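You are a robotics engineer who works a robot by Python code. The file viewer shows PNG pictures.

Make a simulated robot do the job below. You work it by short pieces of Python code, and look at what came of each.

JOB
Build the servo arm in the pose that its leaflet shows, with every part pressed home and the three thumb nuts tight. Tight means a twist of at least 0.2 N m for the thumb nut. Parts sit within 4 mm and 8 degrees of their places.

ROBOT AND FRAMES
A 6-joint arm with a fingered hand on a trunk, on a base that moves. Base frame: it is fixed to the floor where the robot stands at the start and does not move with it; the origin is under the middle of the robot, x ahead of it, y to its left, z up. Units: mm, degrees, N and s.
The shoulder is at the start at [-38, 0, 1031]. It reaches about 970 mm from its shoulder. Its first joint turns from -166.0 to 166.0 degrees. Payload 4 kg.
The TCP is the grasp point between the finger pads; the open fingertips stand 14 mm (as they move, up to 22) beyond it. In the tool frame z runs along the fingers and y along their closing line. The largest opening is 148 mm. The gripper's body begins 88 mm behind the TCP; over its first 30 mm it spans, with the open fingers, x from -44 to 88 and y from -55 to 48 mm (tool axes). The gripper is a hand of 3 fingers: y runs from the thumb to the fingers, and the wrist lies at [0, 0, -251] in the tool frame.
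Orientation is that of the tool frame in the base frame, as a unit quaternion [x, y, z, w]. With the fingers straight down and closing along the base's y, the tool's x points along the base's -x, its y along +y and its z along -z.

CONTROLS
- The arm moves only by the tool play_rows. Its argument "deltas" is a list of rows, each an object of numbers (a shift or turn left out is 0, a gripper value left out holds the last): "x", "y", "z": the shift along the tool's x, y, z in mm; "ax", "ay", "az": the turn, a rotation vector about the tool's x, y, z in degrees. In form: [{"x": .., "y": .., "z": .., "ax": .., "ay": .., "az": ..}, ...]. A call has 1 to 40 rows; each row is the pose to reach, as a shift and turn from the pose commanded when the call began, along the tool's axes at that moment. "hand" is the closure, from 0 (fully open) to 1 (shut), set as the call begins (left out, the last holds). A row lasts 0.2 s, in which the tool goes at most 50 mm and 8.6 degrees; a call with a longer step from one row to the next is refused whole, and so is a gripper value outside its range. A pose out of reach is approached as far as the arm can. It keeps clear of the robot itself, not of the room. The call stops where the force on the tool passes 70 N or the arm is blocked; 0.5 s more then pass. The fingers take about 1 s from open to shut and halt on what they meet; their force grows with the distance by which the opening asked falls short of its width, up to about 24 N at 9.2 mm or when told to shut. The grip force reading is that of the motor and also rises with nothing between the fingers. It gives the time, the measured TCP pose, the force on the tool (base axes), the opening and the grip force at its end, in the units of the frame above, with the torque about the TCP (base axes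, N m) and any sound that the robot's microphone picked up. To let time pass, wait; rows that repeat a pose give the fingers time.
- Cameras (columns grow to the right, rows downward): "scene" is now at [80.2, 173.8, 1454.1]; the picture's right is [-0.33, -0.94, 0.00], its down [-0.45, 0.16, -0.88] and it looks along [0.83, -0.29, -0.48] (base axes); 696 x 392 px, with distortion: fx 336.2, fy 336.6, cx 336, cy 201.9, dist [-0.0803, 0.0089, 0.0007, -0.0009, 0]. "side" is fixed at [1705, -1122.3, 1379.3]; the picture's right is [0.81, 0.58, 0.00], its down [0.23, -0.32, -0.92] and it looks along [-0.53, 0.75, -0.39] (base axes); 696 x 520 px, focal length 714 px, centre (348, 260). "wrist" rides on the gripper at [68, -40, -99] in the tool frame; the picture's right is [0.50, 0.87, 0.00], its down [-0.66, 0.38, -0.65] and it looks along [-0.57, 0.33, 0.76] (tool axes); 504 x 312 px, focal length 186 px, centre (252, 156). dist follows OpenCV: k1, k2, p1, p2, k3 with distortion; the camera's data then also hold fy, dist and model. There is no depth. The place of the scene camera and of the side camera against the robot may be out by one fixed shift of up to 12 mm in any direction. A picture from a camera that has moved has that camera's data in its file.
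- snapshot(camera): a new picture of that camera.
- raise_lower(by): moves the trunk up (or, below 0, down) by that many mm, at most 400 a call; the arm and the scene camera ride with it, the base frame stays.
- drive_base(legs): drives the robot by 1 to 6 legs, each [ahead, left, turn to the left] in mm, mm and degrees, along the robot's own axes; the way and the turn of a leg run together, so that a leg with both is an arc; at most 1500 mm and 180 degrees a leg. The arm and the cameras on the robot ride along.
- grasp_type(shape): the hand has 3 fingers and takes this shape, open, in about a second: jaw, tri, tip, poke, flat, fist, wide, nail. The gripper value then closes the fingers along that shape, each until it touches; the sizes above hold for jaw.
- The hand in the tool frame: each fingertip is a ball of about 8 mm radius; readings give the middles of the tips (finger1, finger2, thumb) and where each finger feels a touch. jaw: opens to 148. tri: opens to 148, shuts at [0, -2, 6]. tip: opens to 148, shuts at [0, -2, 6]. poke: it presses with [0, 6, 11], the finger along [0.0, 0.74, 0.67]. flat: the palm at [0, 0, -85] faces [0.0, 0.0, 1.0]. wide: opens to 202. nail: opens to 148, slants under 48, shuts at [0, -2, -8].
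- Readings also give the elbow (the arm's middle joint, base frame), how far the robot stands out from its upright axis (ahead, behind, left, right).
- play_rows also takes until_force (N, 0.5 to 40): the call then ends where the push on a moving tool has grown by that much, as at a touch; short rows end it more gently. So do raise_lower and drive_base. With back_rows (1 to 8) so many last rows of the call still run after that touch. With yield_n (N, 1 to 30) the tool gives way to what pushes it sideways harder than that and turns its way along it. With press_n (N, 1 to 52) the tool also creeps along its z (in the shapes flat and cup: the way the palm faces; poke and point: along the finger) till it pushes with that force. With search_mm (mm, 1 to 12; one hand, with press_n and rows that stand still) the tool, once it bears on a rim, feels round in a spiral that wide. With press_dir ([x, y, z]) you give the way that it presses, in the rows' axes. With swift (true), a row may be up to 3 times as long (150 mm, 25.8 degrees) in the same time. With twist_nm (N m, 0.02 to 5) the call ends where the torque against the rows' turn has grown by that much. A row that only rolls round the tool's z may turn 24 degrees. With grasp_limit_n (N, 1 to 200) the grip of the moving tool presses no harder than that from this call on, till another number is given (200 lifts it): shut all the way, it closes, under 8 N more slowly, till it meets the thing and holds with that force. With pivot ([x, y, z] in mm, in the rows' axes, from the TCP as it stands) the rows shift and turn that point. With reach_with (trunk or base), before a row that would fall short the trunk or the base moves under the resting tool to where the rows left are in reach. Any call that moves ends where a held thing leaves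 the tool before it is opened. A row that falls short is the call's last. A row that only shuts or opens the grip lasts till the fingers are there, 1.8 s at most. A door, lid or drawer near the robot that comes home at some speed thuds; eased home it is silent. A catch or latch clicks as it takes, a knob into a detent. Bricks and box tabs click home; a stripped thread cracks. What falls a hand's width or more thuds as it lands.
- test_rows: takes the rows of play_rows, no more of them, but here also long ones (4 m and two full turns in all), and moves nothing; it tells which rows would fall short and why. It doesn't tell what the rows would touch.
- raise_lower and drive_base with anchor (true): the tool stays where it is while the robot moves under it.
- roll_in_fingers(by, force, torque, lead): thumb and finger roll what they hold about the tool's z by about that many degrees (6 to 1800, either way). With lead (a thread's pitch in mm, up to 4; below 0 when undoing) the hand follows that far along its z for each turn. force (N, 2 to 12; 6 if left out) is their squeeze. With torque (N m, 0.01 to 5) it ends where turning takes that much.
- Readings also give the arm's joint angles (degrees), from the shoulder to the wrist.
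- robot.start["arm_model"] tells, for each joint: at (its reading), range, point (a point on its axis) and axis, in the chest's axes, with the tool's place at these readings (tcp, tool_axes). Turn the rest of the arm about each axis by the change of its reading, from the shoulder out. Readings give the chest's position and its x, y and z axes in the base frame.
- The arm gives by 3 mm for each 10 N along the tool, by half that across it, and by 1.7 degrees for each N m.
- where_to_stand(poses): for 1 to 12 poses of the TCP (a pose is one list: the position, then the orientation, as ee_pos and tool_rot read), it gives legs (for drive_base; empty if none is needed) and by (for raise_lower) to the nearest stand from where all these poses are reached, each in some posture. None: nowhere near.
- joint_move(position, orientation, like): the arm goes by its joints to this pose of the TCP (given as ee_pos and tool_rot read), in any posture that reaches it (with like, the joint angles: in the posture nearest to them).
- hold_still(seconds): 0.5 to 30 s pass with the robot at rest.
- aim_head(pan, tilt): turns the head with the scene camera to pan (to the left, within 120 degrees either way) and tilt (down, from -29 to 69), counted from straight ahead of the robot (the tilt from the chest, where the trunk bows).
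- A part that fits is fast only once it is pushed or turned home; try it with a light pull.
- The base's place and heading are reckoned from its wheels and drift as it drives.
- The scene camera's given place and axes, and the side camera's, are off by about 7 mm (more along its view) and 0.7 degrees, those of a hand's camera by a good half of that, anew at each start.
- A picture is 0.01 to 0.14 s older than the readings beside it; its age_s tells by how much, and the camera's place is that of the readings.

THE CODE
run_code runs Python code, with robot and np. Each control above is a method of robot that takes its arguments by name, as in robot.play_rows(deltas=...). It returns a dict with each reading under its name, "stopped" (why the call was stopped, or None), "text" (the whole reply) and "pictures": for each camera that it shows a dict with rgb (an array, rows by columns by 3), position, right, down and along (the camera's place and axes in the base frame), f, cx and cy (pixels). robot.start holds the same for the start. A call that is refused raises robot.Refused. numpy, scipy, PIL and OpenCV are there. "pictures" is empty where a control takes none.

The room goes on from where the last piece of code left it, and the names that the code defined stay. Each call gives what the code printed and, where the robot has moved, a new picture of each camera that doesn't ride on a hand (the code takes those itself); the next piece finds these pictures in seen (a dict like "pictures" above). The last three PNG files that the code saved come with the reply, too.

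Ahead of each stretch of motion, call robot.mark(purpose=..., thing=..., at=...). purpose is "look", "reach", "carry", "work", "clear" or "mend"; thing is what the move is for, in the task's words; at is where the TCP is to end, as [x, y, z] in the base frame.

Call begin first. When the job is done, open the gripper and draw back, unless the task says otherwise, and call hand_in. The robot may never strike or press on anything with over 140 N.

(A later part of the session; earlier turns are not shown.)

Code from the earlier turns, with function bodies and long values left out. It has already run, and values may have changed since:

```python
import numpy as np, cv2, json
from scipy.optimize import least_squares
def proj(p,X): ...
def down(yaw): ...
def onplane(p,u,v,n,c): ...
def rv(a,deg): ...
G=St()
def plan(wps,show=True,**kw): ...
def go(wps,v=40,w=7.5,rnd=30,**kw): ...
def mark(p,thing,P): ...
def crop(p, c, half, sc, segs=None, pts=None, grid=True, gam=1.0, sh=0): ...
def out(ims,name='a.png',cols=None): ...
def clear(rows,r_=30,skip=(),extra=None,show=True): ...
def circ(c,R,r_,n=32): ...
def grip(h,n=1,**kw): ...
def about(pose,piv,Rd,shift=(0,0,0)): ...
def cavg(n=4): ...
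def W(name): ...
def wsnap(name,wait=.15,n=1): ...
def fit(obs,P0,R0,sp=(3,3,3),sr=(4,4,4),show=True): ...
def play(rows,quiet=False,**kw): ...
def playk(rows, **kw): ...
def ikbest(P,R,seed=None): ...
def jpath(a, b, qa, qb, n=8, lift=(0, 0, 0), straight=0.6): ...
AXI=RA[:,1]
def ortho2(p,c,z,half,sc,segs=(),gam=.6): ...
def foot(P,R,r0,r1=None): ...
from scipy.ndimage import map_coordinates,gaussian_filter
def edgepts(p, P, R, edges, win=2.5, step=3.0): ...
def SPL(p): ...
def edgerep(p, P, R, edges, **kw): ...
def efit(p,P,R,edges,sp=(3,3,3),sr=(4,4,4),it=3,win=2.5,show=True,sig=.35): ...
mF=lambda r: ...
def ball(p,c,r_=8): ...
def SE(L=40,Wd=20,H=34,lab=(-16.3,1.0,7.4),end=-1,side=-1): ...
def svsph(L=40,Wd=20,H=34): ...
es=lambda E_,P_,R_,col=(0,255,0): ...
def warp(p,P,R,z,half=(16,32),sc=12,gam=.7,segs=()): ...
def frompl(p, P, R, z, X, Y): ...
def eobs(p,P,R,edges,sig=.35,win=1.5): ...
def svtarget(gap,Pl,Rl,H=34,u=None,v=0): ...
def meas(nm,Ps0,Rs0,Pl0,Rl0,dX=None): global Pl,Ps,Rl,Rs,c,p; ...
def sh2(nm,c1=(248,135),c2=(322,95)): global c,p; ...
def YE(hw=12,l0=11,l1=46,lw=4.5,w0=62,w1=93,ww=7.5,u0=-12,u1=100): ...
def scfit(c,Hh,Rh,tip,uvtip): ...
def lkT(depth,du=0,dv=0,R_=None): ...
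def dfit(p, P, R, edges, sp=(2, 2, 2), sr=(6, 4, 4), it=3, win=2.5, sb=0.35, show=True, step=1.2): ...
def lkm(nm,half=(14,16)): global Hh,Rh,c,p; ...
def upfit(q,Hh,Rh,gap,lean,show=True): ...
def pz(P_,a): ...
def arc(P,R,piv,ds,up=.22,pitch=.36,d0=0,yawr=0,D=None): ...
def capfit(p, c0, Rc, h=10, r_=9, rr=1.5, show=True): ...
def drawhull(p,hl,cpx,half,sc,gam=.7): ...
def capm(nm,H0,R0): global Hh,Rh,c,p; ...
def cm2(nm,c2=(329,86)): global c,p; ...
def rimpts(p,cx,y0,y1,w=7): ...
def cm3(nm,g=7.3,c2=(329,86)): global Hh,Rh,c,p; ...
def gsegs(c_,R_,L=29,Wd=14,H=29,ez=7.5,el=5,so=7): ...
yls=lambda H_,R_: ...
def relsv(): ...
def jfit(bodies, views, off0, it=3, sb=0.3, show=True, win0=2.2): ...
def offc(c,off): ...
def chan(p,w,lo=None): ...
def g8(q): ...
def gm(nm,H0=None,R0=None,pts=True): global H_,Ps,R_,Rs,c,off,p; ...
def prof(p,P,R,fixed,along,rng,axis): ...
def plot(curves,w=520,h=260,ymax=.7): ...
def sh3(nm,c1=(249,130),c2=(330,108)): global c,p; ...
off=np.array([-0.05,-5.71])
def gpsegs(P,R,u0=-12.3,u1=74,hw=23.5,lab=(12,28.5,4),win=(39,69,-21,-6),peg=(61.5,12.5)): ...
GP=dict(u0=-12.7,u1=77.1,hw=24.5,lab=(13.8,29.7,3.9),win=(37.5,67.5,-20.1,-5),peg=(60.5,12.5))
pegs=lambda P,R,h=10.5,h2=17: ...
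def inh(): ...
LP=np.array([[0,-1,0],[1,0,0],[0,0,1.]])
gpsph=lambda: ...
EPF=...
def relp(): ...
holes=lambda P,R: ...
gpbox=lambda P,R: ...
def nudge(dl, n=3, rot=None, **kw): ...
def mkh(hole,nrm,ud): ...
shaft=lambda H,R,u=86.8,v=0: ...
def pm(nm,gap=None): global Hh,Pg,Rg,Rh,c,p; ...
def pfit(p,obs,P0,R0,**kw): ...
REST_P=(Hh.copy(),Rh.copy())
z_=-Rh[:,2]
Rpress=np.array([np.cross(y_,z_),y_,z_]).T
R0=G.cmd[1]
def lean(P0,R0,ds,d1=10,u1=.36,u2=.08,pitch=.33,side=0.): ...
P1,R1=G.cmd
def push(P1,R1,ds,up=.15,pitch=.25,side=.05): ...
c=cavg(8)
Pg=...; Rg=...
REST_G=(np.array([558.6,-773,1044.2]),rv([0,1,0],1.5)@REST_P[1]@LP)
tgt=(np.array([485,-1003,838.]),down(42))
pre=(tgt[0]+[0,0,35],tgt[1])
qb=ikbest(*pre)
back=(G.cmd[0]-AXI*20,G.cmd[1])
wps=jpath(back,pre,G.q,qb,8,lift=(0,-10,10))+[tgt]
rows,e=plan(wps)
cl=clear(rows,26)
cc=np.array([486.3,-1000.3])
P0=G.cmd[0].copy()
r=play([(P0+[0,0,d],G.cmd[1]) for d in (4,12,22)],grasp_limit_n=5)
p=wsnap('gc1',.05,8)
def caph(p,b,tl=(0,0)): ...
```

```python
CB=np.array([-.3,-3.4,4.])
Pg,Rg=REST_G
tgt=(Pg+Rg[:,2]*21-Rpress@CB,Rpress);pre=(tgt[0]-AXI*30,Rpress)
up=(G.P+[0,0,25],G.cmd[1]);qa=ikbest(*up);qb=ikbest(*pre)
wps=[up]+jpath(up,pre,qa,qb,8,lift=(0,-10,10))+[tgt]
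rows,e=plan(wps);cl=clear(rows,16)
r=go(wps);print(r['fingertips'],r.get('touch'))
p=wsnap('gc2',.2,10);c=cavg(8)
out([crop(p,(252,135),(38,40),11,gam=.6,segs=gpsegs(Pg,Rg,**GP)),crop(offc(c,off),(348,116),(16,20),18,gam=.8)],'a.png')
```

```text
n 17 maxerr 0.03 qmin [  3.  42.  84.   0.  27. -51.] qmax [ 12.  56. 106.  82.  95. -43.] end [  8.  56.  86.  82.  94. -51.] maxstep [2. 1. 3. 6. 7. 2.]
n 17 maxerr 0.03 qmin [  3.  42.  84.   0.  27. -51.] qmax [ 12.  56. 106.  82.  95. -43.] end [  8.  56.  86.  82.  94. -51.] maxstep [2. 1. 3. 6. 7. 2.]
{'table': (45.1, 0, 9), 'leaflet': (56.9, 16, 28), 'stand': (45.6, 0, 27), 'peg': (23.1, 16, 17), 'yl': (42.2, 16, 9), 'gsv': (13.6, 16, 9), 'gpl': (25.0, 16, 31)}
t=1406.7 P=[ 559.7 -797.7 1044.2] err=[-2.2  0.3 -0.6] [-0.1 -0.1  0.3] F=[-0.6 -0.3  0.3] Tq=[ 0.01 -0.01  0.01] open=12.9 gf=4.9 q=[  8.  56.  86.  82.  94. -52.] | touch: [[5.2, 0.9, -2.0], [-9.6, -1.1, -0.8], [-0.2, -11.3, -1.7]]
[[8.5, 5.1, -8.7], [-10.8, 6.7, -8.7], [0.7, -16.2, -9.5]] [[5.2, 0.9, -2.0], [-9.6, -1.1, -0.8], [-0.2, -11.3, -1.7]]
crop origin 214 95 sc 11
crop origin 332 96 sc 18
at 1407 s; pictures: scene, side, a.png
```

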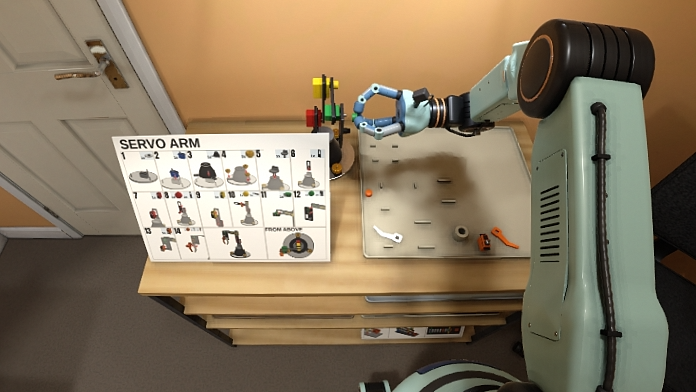

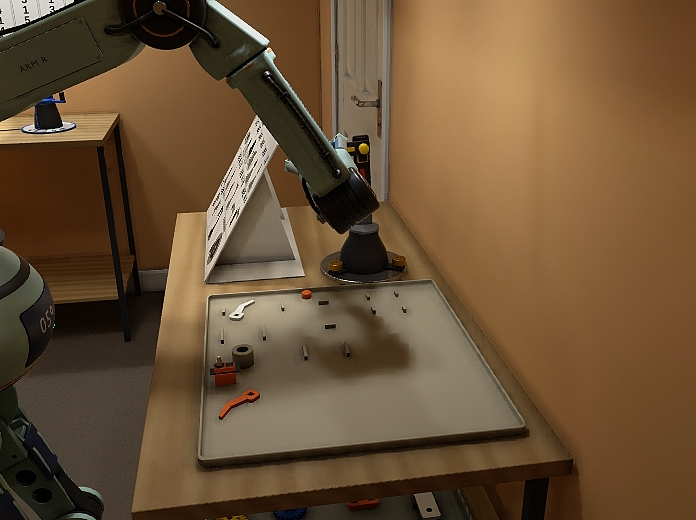

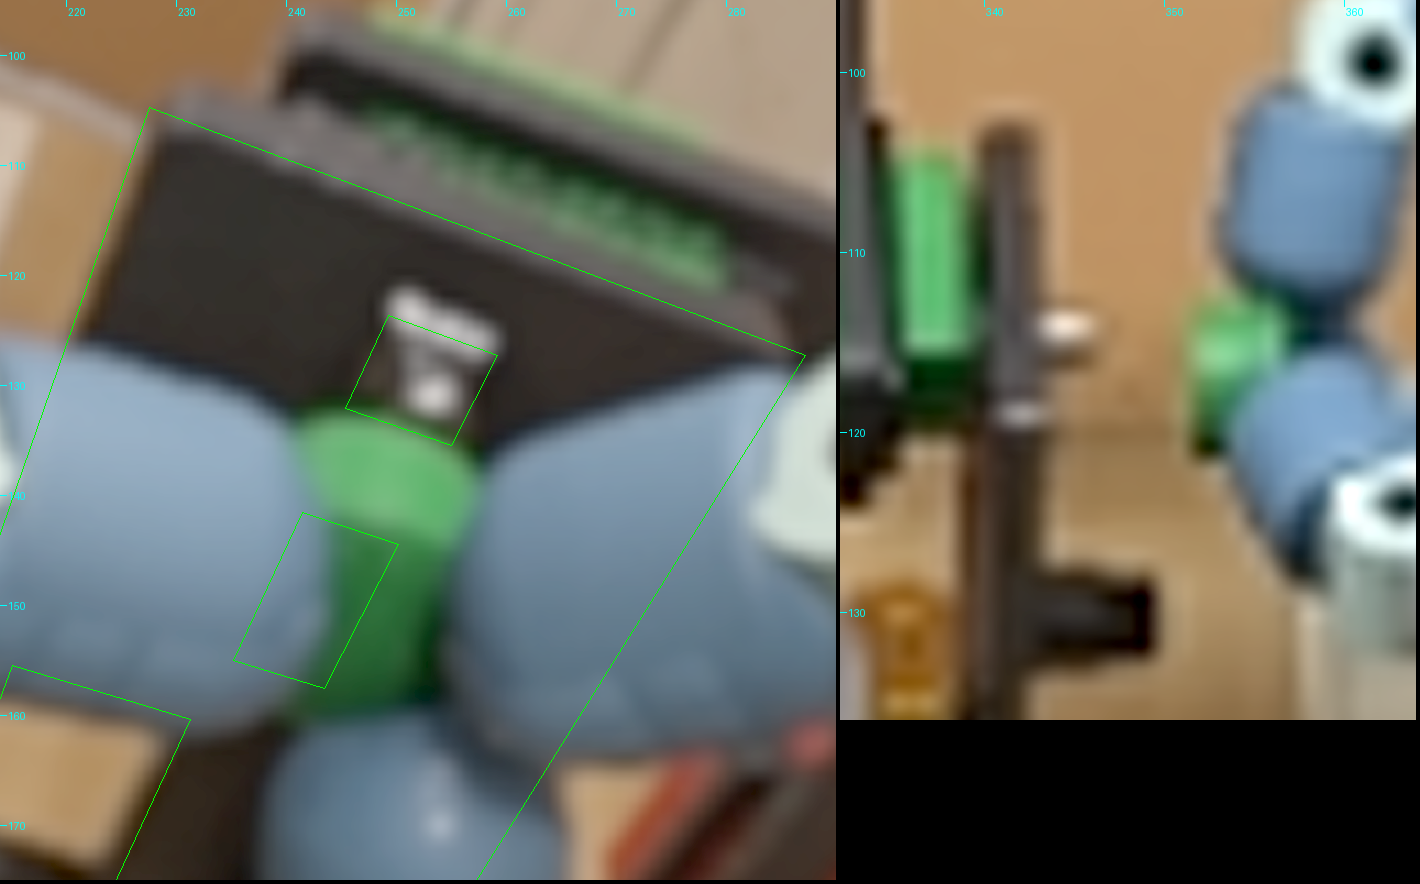

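```python
def gedge(p,c0,Rc,arcs,r_=8.7,z=0,win=3,ch=None):
    # strongest step in greenness across the base rim
    img=p['rgb'].astype(float);g=(img[...,1]-(img[...,0]+img[...,2])/2) if ch is None else ch(img);o=[]
    cen=proj(p,c0+Rc@[0,0,z])[0]
    for a in arcs:
        u=proj(p,c0+Rc@[r_*np.cos(np.radians(a)),r_*np.sin(np.radians(a)),z])[0];n=(u-cen)/np.linalg.norm(u-cen);s=np.arange(-win,win,.1)
        pr=map_coordinates(g,[u[1]+s*n[1],u[0]+s*n[0]],order=3);j=np.argmin(np.gradient(pr));o.append(u+s[j]*n)
    return np.array(o)
EPT=[((-12.3,-20,0),(-12.3,18,0),'u0'),((-12.3,-20,-5),(-12.3,-10,-5),'u0b'),((-8,-24.5,0),(12,-24.5,0),'s-'),((37.5,-19,0),(37.5,-10,0),'w0')]
cs=offc(c,off)
Pg,Rg=fit([(p,np.array([-4.2,-4.2,0]),249.7,121.6,.7),(p,np.array([-4.2,4.2,0]),259.3,125.1,.7),(cs,np.array([0,0,7.5]),346,114.5,.4),(cs,np.array([60.6,12.2,17.5]),349.5,130.3,.5)],*REST_G,sp=(3,3,3),sr=(1,1,1))
print(edgerep(p,Pg,Rg,EPT,win=2,step=1.2))
print('scene of tool z',proj(cs,[G.P+G.R@[-1.8,-3.3,z] for z in (-3,0,4,8)]).round(1))
hl=[(caph(p,[-1.8,-3.3,z]),col) for z,col in ((6,(255,0,0)),(8,(0,255,255)))]
out([drawhull(p,hl,(252,140),(22,26),16),crop(p,(252,130),(30,30),12,gam=.6,segs=gpsegs(Pg,Rg,**GP)+[circ(Pg+Rg[:,2]*5,Rg,3.2)]),drawhull(cs,[(caph(cs,[-1.8,-3.3,7]),(255,0,0))],(352,116),(12,10),30,gam=.8)],'a.png',cols=2)
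```

```text
fit P [ 558.1 -772.5 1045.8] d [-0.5  0.5  1.6  0.7  0.5  0.2] +- [0.4 0.7 0.6 0.9 0.8 1. ] res [0.1 0.3 0.6 0.5]
u0 -13.13(0.89,13) | u0b -12.10(0.64,12) | s- -24.06(0.14,17) | w0 37.02(0.38,8)
None
scene of tool z [[356.  116.7]
 [354.5 116.8]
 [352.5 116.8]
 [350.6 116.9]]
crop origin 230 114 sc 16
crop origin 222 100 sc 12
crop origin 340 106 sc 30
at 1407 s; pictures: a.png
```

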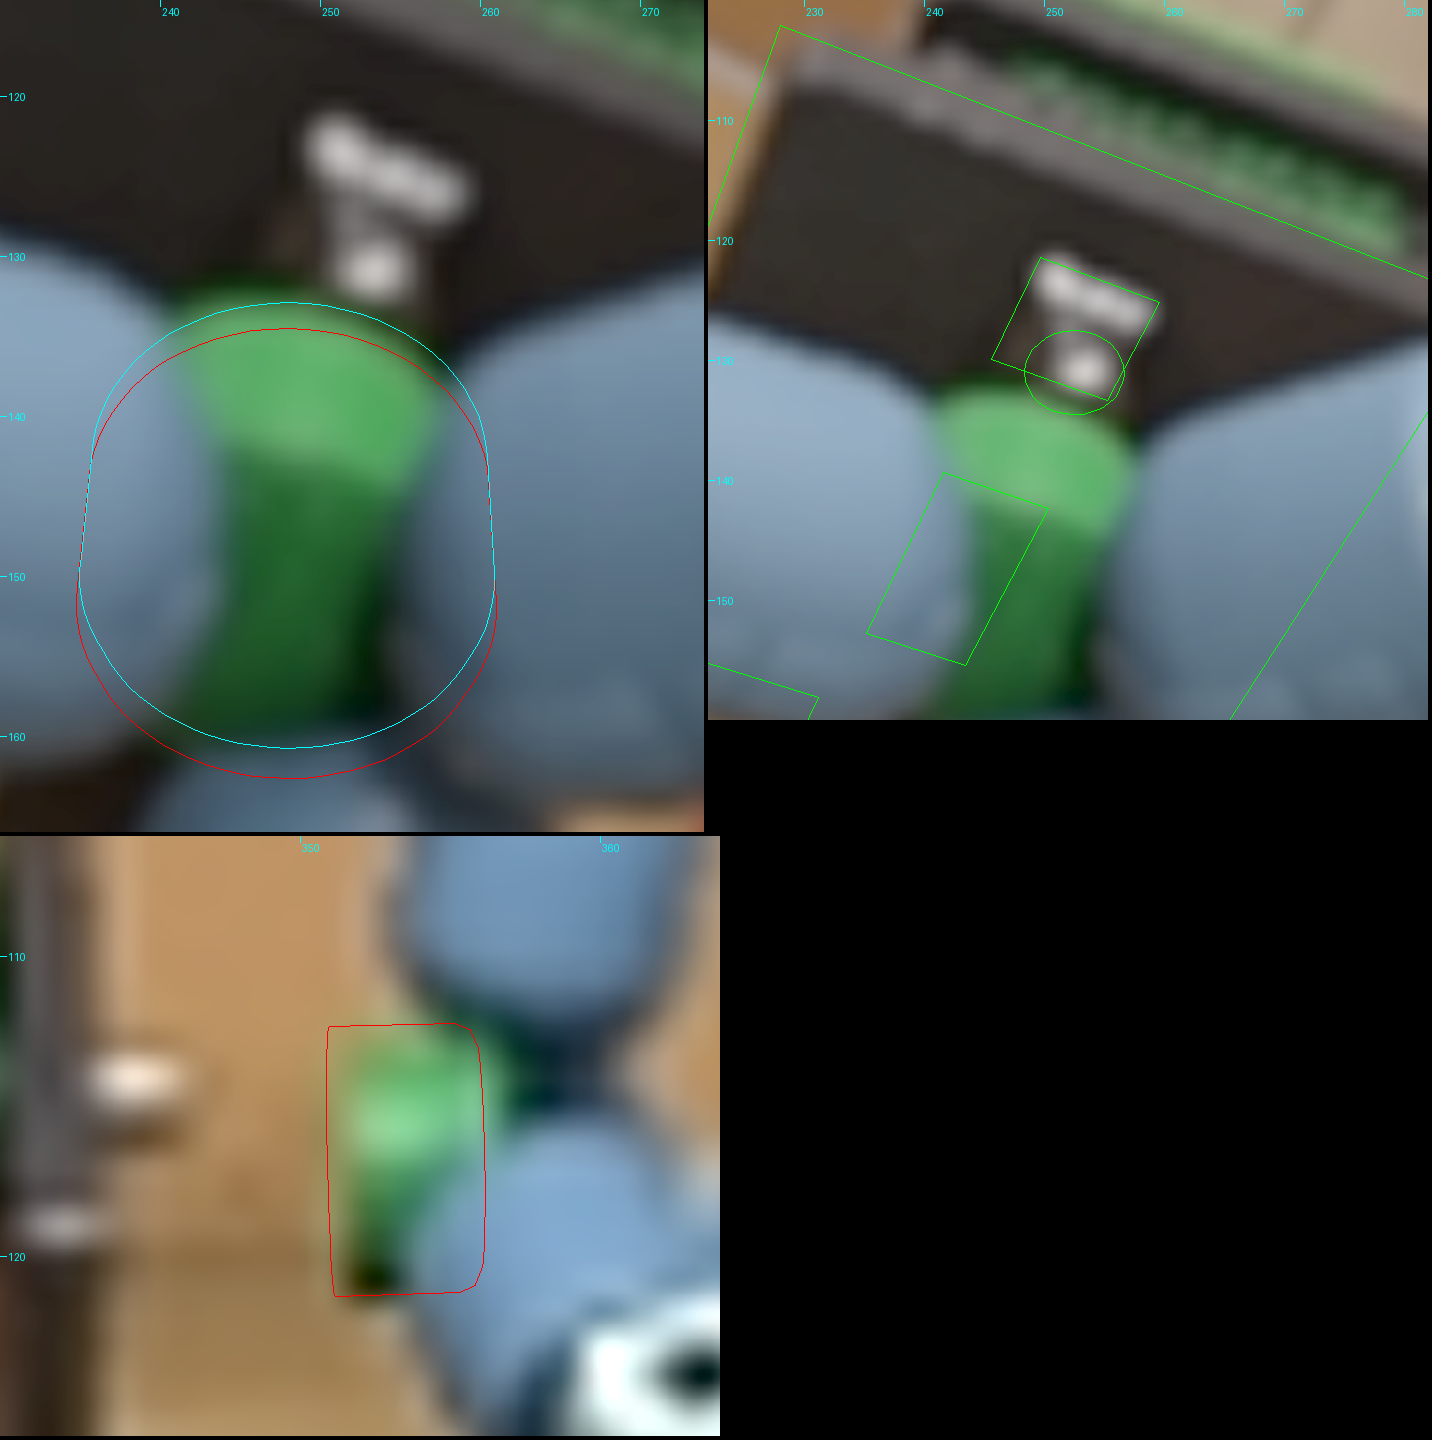

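```python
def rimfit(p,Pg,Rg,gap,r_=9,ch=None,arc_=(-22,58),c0=None):
    cen=(G.P+G.R@CB) if c0 is None else c0;cen=cen+Rg[:,2]*(gap-(cen-Pg)@Rg[:,2])
    d=Rg.T@(p['position']-cen);a0=np.degrees(np.arctan2(d[1],d[0]))
    for k in range(3):
        U=gedge(p,cen,Rg,a0-np.linspace(arc_[0],arc_[1],12),r_,ch=ch,win=3 if k==0 else 2)
        X=np.array([Rg.T@(onplane(p,u,v,Rg[:,2],Rg[:,2]@Pg+gap)-Pg) for u,v in U])[:,:2]
        f=least_squares(lambda x:np.linalg.norm(X-x,axis=1)-r_,(Rg.T@(cen-Pg))[:2],loss='soft_l1',f_scale=.3);cen=Pg+Rg@np.r_[f.x,gap]
    print('cap base in plate frame (down,right)',f.x.round(2),'rms',f.fun.std().round(2),'in hand',(G.R.T@(cen-G.P)).round(2));return cen,U
CB=np.array([-1.2,-5.3,6.6])
cen,U=rimfit(p,Pg,Rg,18.6);print(U.round(1))
print('scene',proj(cs,[cen,Pg+Rg[:,2]*7.5]).round(2))
out([crop(p,(250,140),(20,20),20,gam=.7,segs=[circ(cen,Rg,9),(circ(cen+Rg[:,2]*9.5,Rg,8.3),(255,0,0))])],'a.png')
```

```text
cap base in plate frame (down,right) [ 3.03 -3.67] rms 0.15 in hand [-1.59 -5.07  6.6 ]
[[241.7 133.4]
 [243.3 133.2]
 [244.9 132.9]
 [246.6 132.5]
 [248.2 133. ]
 [249.9 133.4]
 [251.3 134. ]
 [252.9 134.5]
 [254.2 135.3]
 [255.4 136.2]
 [256.5 137.2]
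 [256.8 138.6]]
scene [[351.31 117.34]
 [345.83 115.06]]
crop origin 230 120 sc 20
at 1407 s; pictures: a.png
```

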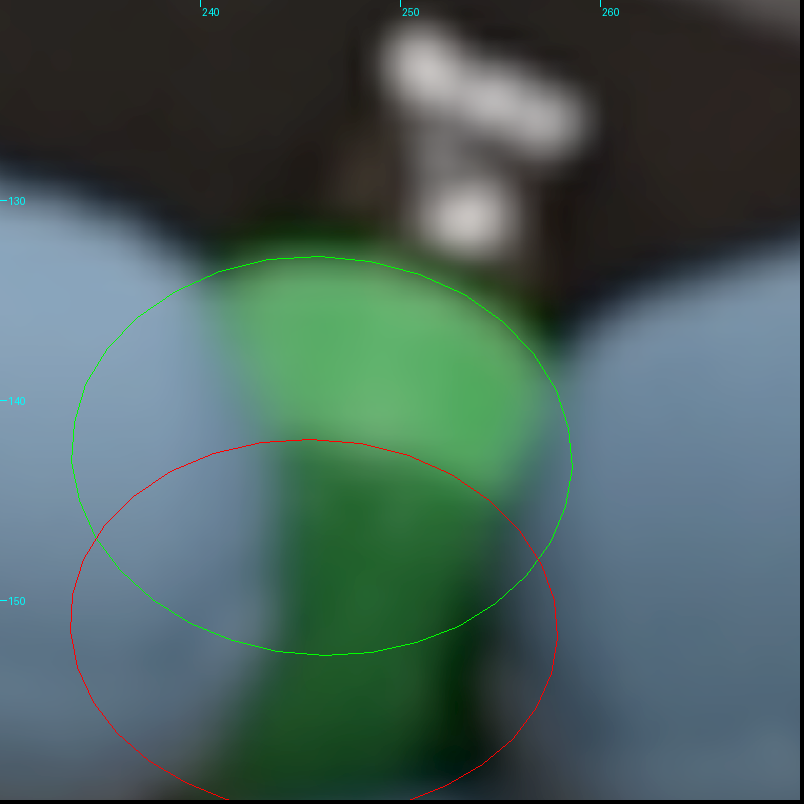

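```python
CB=G.R.T@(cen-G.P)
def nud(dl,n=3,**kw):
    # dl in plate axes (down, right, front)
    P0,R0=G.cmd;d=REST_G[1]@np.array(dl,float);return playk([(P0+d*t,R0) for t in np.linspace(0,1,n+1)[1:]],**kw)
P0,R0=G.cmd;Q=REST_G[1]
r=playk([(P0+Q@np.array(d),R0) for d in ([-1.6,2,-3],[-3.1,3.8,-6],[-3.1,3.8,-8],[-3.1,3.8,-9.2])])
p=wsnap('gc3',.15,10);c=cavg(8);cs=offc(c,off)
EPT=[((-11.9,-20,-5),(-11.9,-10,-5),'u0b'),((-8,-24.1,0),(6,-24.1,0),'s-'),((37.1,-19,0),(37.1,-10,0),'w0')]
out([crop(p,(252,138),(32,34),12,gam=.6,segs=gpsegs(Pg,Rg,**GP)+[circ(G.P+G.R@CB,Rg,9)]),crop(cs,(346,116),(12,14),26,gam=.8)],'a.png')
edgerep(p,Pg,Rg,EPT+[((-11,-20,0),(-11,18,0),'u0')],win=2,step=1.2);edgerep(W('gc2'),Pg,Rg,EPT+[((-11,-20,0),(-11,18,0),'u0')],win=2,step=1.2)
```

```text
t=1407.8 P=[ 564.4 -790.  1048. ] err=[ 1.  -1.6  0.7] [-0.1 -0.  -0. ] F=[-0.2 -0.1  0.3] Tq=[-0.04  0.02  0.02] open=12.9 gf=5.5 q=[  7.  56.  85.  83.  94. -51.] | touch: [[6.2, 1.1, -2.2], [-8.6, -1.8, -1.7], [0.2, -13.0, -2.1]]
crop origin 220 104 sc 12
crop origin 334 102 sc 26
u0b -12.14(0.79,9) | s- -22.83(0.76,12) | w0 37.58(0.08,9) | u0 -9.75(0.08,25)
u0b -12.06(0.37,12) | s- -24.03(0.11,14) | w0 37.10(0.36,9) | u0 -10.59(0.07,36)
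at 1408 s; pictures: scene, side, a.png
```

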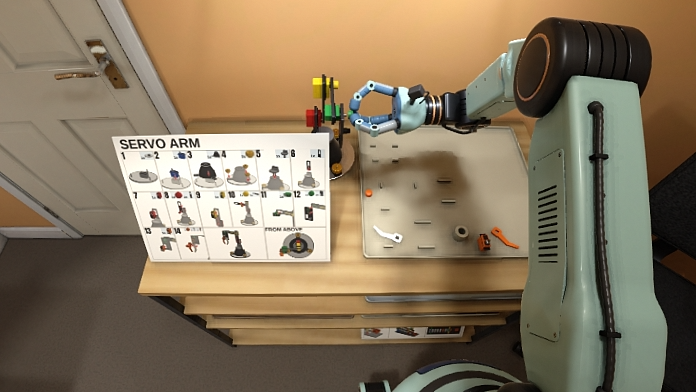

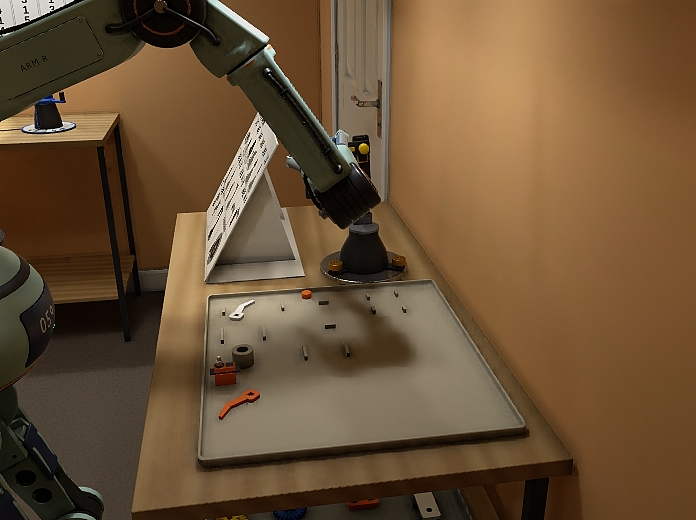

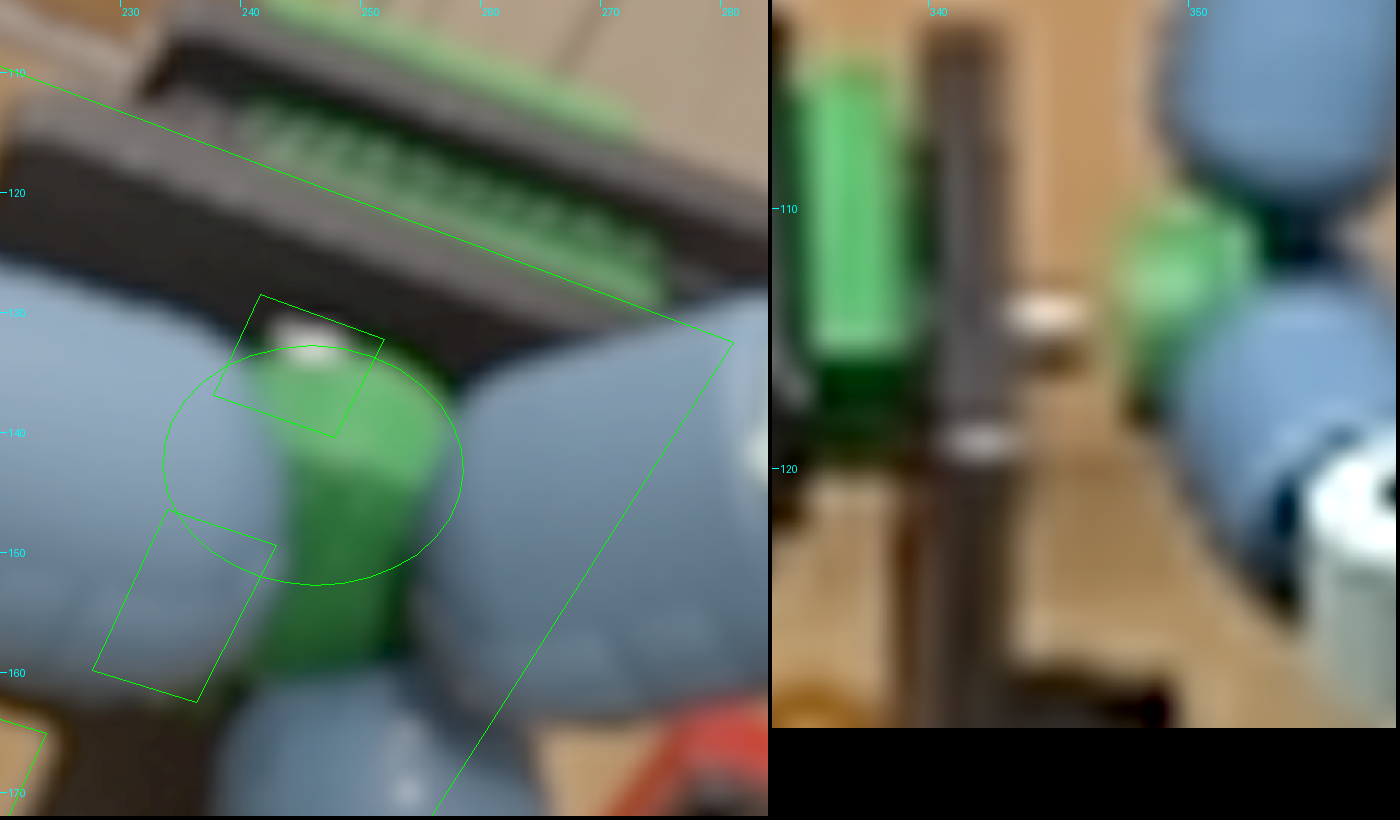

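```python
P0,R0=G.cmd
r=playk([(P0+Q@np.array(d),R0) for d in ([1.2,-.1,-1.2],[1.3,-.1,-2.5],[1.3,-.1,-3.7],[1.3,-.1,-5],[1.2,-.1,-6.3],[1.0,-.1,-7.6])])
def cv_(nm,u=340):
    global p,c,cs
    p=wsnap(nm,.15,8);c=cavg(8);cs=offc(c,off)
    out([crop(p,(252,138),(32,34),11,gam=.6),crop(cs,(u,114),(16,14),24,gam=.8)],'a.png')
cv_('gc4')
```

```text
t=1409.2 P=[ 562.2 -780.8 1047.8] err=[-1.2  0.   1.7] [ 0. -0.  0.] F=[-0.9 -1.2  0.6] Tq=[0.   0.01 0.02] open=13.8 gf=4.5 q=[  6.  56.  85.  83.  93. -51.] | touch: [[6.6, -0.6, -2.3], [-8.1, -1.3, -1.8], [0.2, -12.8, -1.4]]
crop origin 220 104 sc 11
crop origin 324 100 sc 24
at 1409 s; pictures: scene, side, a.png
```

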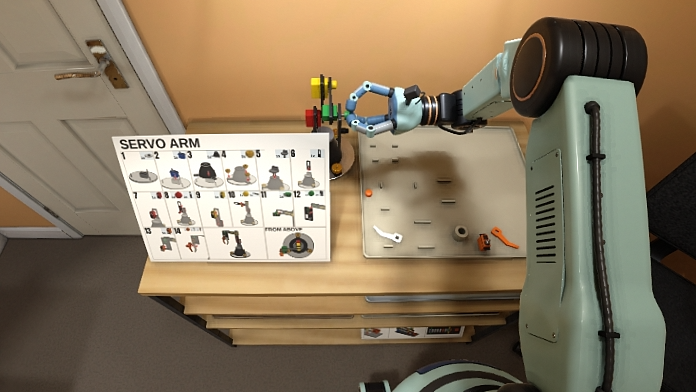

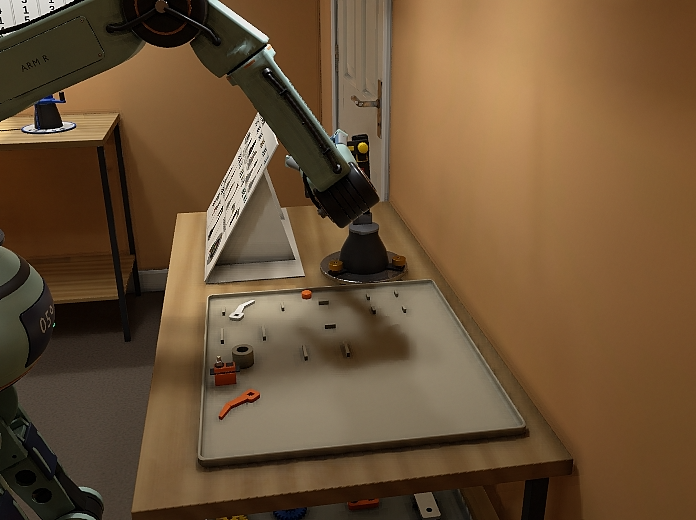

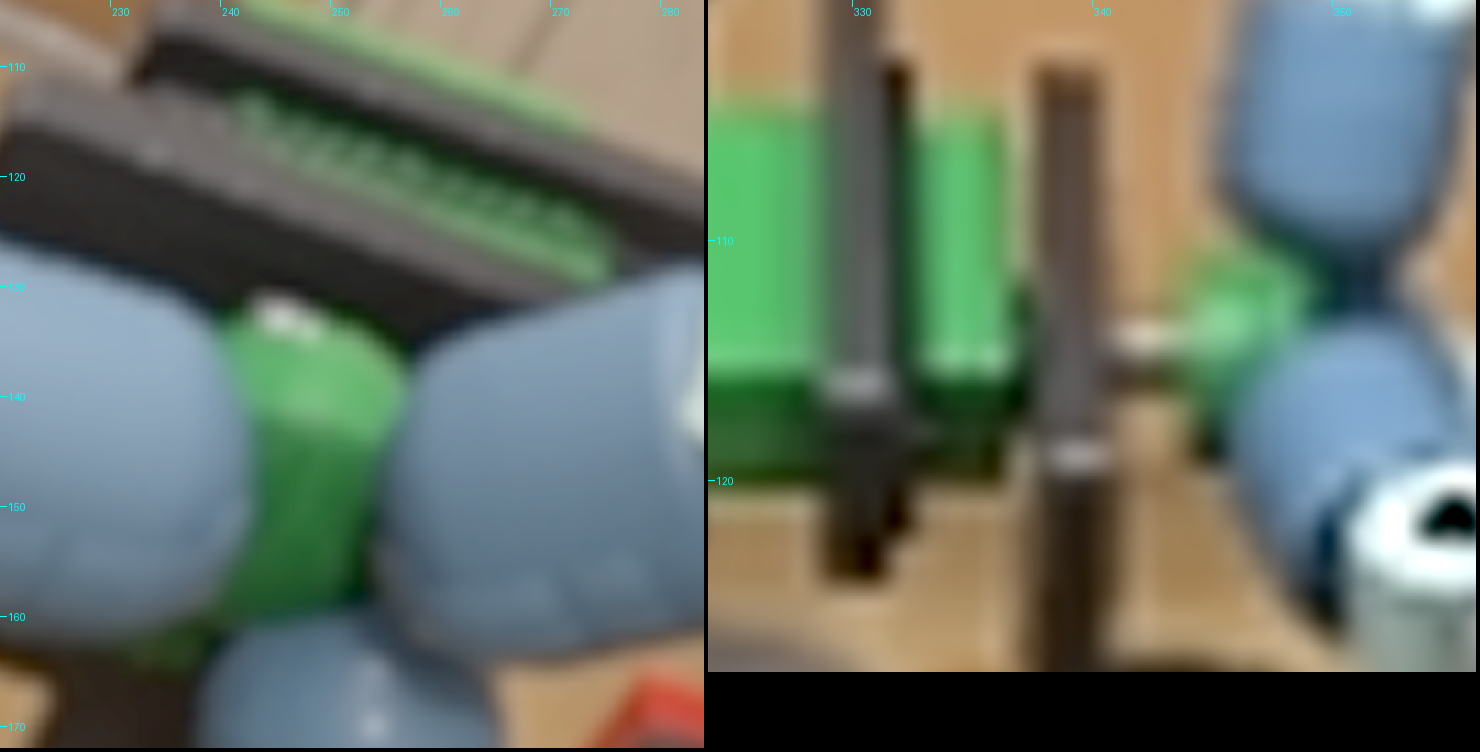

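```python
EPT=[((-12.06,-20,-5),(-12.06,-10,-5),'u0b'),((-8,-24.03,0),(-1,-24.03,0),'s-'),((-10.59,-20,0),(-10.59,10,0),'u0'),((-7,24.1,0),(-10,24.1,0),'s+')][:3]
def capoff(p,gap,lean_,show=True):
    cen=G.P+G.R@CB;Rg_=rv([1,0,0],-lean_)@Rg0;P_=cen-Rg_[:,2]*gap
    for k in range(3):
        E_=edgepts(p,P_,Rg_,EPT[1:],win=2.5 if k==0 else 1.6,step=1.2);d=np.zeros(3)
        for j,(m0,m1,tag) in enumerate(EPT[1:]):
            ax=1 if tag[0]=='s' else 0;v=[(Rg_.T@(onplane(p,u[0],u[1],Rg_[:,2],Rg_[:,2]@P_+m0[2])-P_))[ax] for kk,u,g in E_ if kk==j]
            if v:d[ax]=np.median(v)-m0[ax]
        P_=P_+Rg_@d
    cen2,U=rimfit(p,P_,Rg_,gap,arc_=(5,55));return P_,Rg_,cen2
Rg0=Rg.copy()
P_,R_2,cen2=capoff(p,7.2,1.3)
out([crop(p,(245,130),(36,26),16,gam=.6,segs=gpsegs(P_,R_2,**GP)[:2]+[circ(cen2,R_2,9)]+es(EPT,P_,R_2,(255,0,0)))],'a.png')
```

```text
cap base in plate frame (down,right) [1.16 0.45] rms 0.35 in hand [-1.98 -4.94  6.59]
crop origin 209 104 sc 16
at 1409 s; pictures: a.png
```

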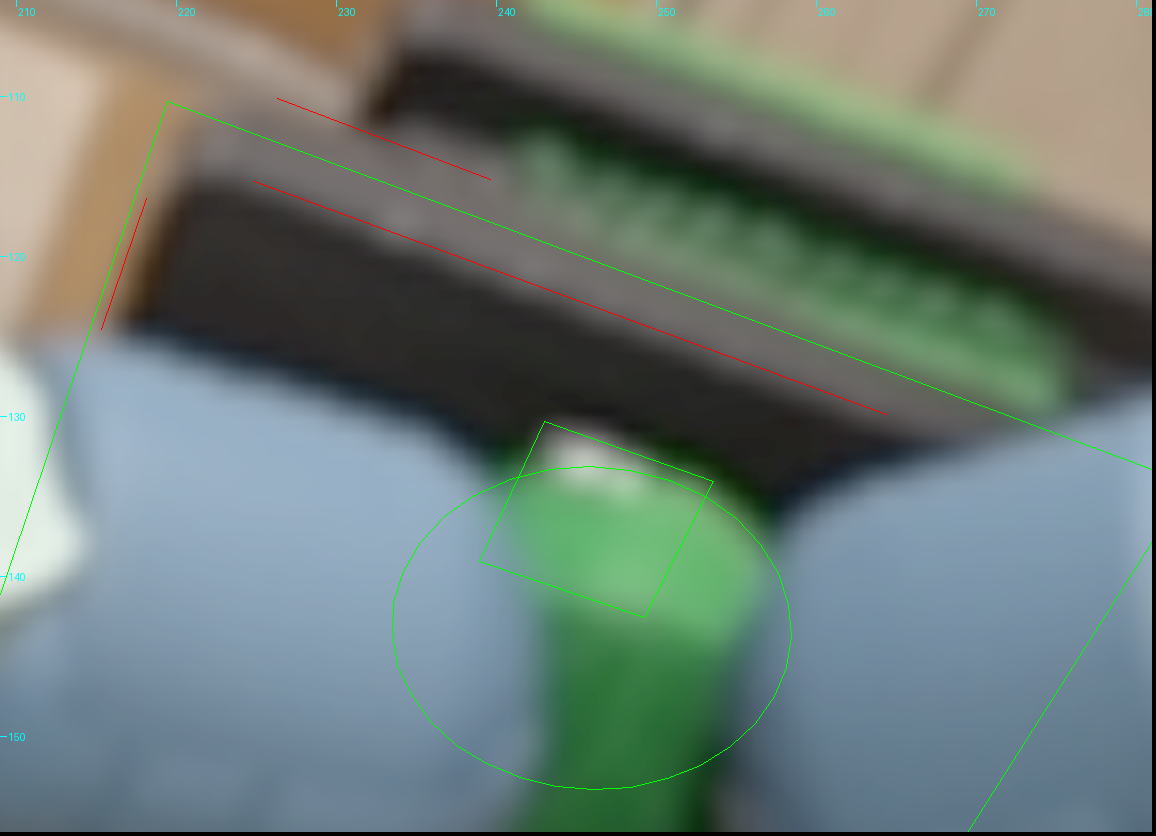

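```python
P0,R0=G.cmd
def capmv(ds,dp=0.33,**kw):
    P0,R0=G.cmd;piv=P0+R0@CB
    return playk([about((P0,R0),piv,rv([1,0,0],dp*d[2]),Q@np.array(d,float)) for d in ds],**kw)
r=capmv([[-.8,-.2,0],[-1.5,-.4,-.3],[-2.1,-.4,-1.5],[-2.6,-.4,-3],[-3.1,-.4,-4.5],[-3.5,-.4,-6],[-3.7,-.4,-7.2],[-3.7,-.4,-7.2],[-3.7,-.4,-7.2]],dp=.45);print(mF(r))
cv_('gc5',338)
```

```text
t=1411.1 P=[ 563.  -774.5 1051.2] err=[ 0.2 -1.   1.3] [0.1 0.1 0.1] F=[ 0.4 -0.1 -0.7] Tq=[ 0.    0.03 -0.02] open=14.5 gf=4.9 q=[  6.  53.  86.  82.  90. -50.] | mean force: [0.63, 0.05, -0.52] | touch: [[6.4, 0.0, -2.1], [-7.9, -0.5, -2.1], [0.0, -13.4, -2.0]]
[ 0.48 -0.41 -0.52]
crop origin 220 104 sc 11
crop origin 322 100 sc 24
at 1411 s; pictures: scene, side, a.png
```

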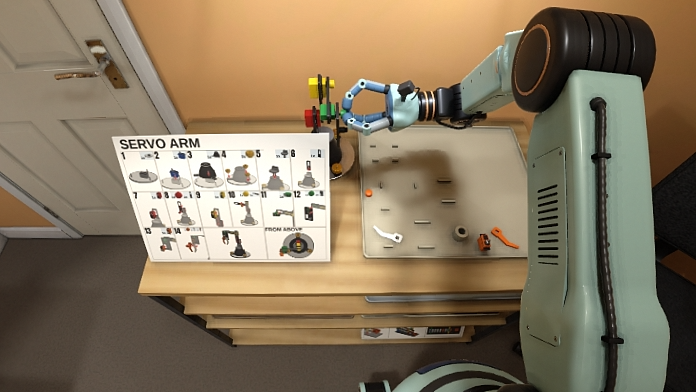

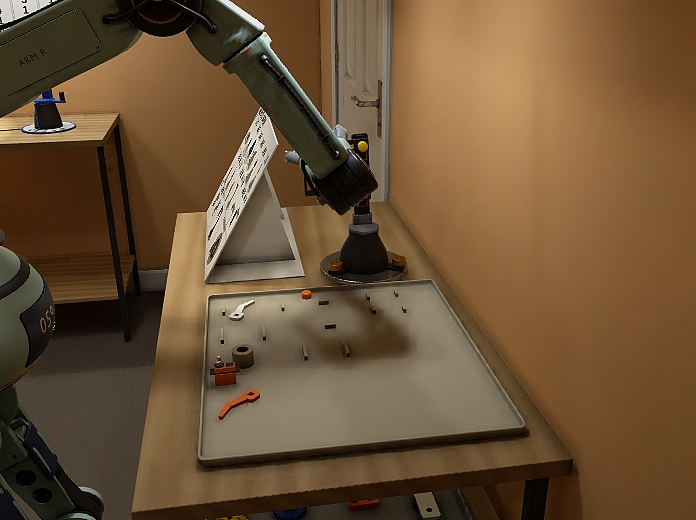

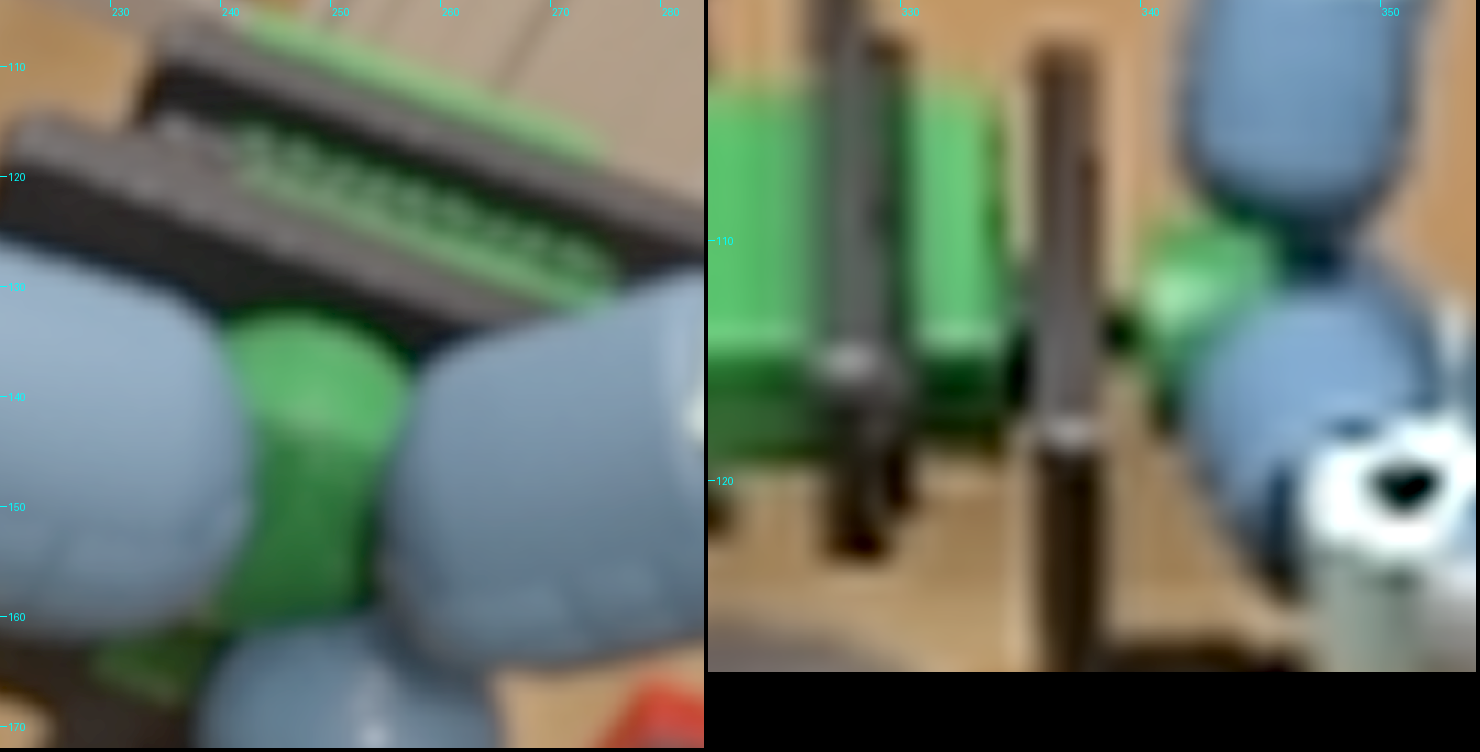

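```python
r=capmv([[.2,.3,-1],[.3,.4,-2.5],[.3,.4,-4],[.2,.4,-5.5],[.1,.4,-7],[0,.4,-8.5],[0,.4,-8.5],[0,.4,-8.5]],dp=.2);print(mF(r))
cv_('gc6',335)
```

```text
t=1412.8 P=[ 563.7 -768.1 1051.6] err=[ 0.5 -3.2  1.7] [0.1 0.  0. ] F=[-1.1 -1.6  2.6] Tq=[0.01 0.05 0.01] open=15.1 gf=4.9 q=[  5.  52.  87.  82.  88. -49.] | mean force: [0.81, -2.26, 2.39] | touch: [[5.5, -0.8, -3.2], [-8.3, -1.1, -2.5], [-0.7, -13.6, -2.9]]
[-1.04 -2.17  2.39]
crop origin 220 104 sc 11
crop origin 319 100 sc 24
at 1413 s; pictures: scene, side, a.png
```

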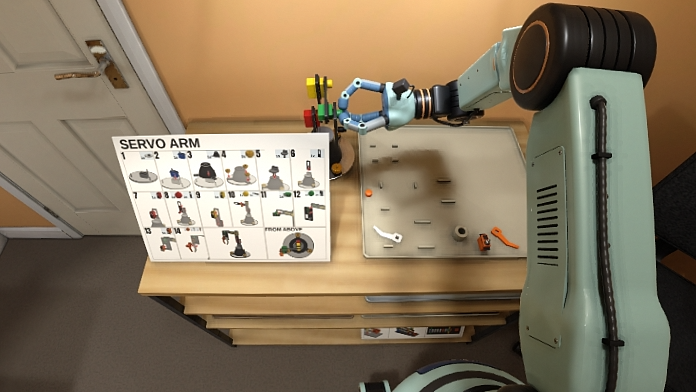

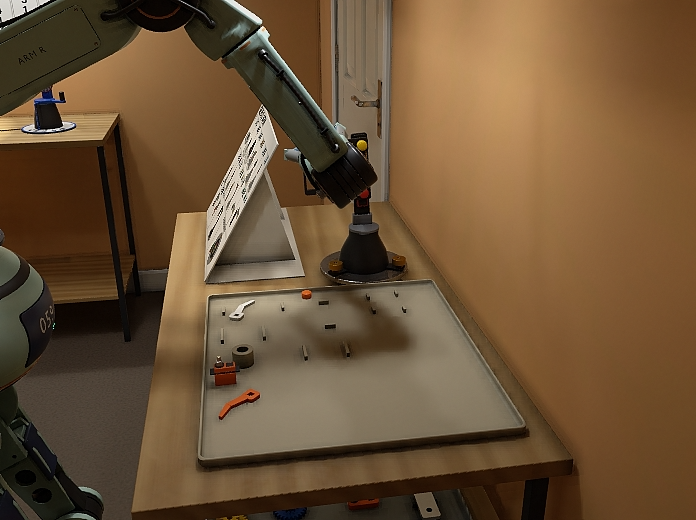

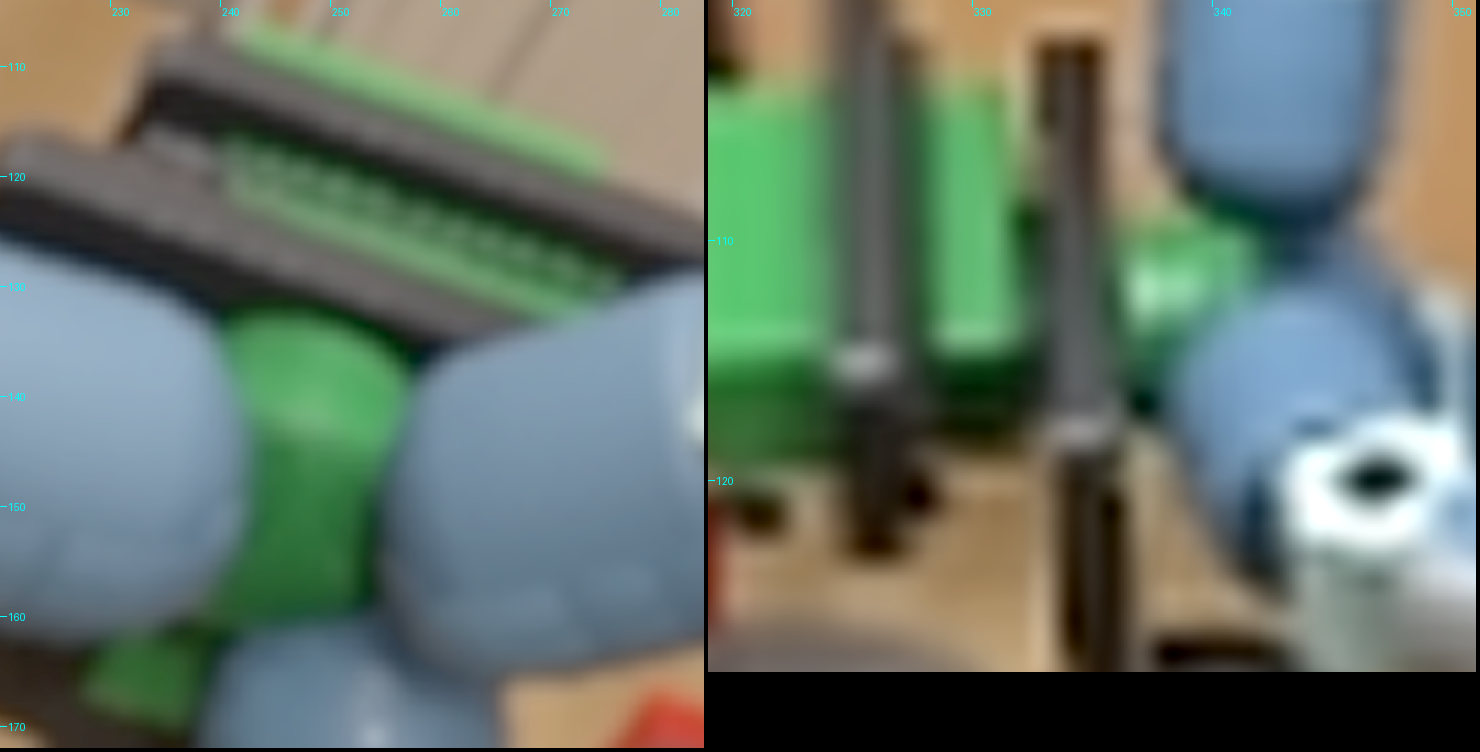

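```python
r=capmv([[-.8,-.4,-.5],[-1.4,-.8,-1.5],[-1.7,-1,-2.7],[-1.9,-1.1,-3.8],[-1.9,-1.1,-3.8],[-1.9,-1.1,-3.8],[-1.9,-1.1,-3.8]],dp=.25);print(mF(r))
```

```text
t=1414.3 P=[ 561.8 -763.  1052.4] err=[-0.3 -2.   0.6] [ 0.1  0.1 -0. ] F=[-0.7 -3.5  0.3] Tq=[-0.02  0.01  0.01] open=14.5 gf=4.6 q=[  4.  52.  88.  82.  88. -49.] | mean force: [2.49, -1.94, 0.21] | touch: [[5.8, -0.5, -1.0], [-8.1, 0.6, -1.8], [0.4, -11.9, -2.7]]
[ 0.37 -3.13  0.21]
at 1414 s; pictures: scene, side
```

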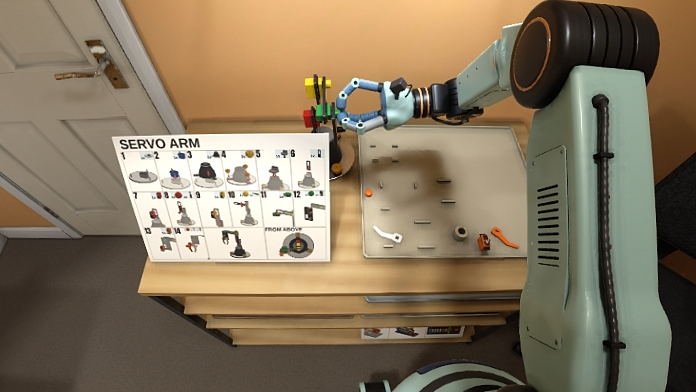

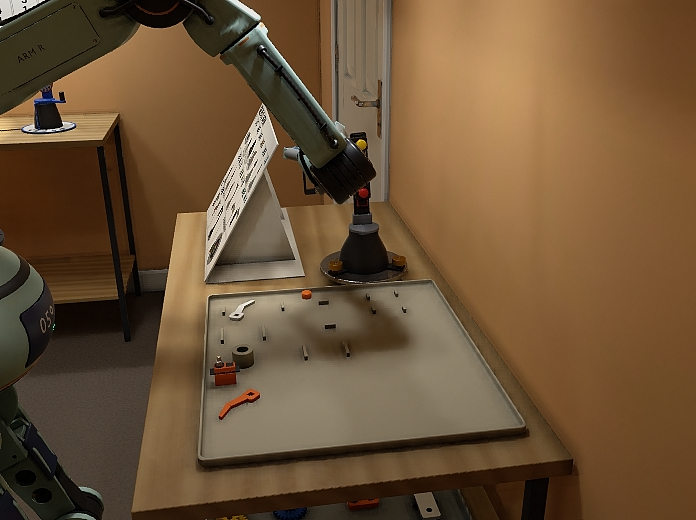

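```python
r=capmv([[-.2,0,-1.3],[-.4,0,-2.6]]+[[-.4,0,-2.6]]*4,dp=.25);print(mF(r))
cv_('gc7',333)
```

```text
t=1415.6 P=[ 562.2 -761.3 1054.6] err=[ 0.2 -3.   2.4] [0.3 0.2 0.1] F=[-0.4 -3.   0.6] Tq=[ 0.01 -0.01  0.03] open=14.5 gf=4.3 q=[  4.  51.  88.  82.  87. -48.] | mean force: [2.78, -2.86, 0.53] | touch: [[6.6, 1.1, -1.8], [-8.3, 0.0, -1.4], [1.1, -12.3, -3.8]]
[-0.08 -3.99  0.53]
crop origin 220 104 sc 11
crop origin 317 100 sc 24
at 1416 s; pictures: scene, side, a.png
```

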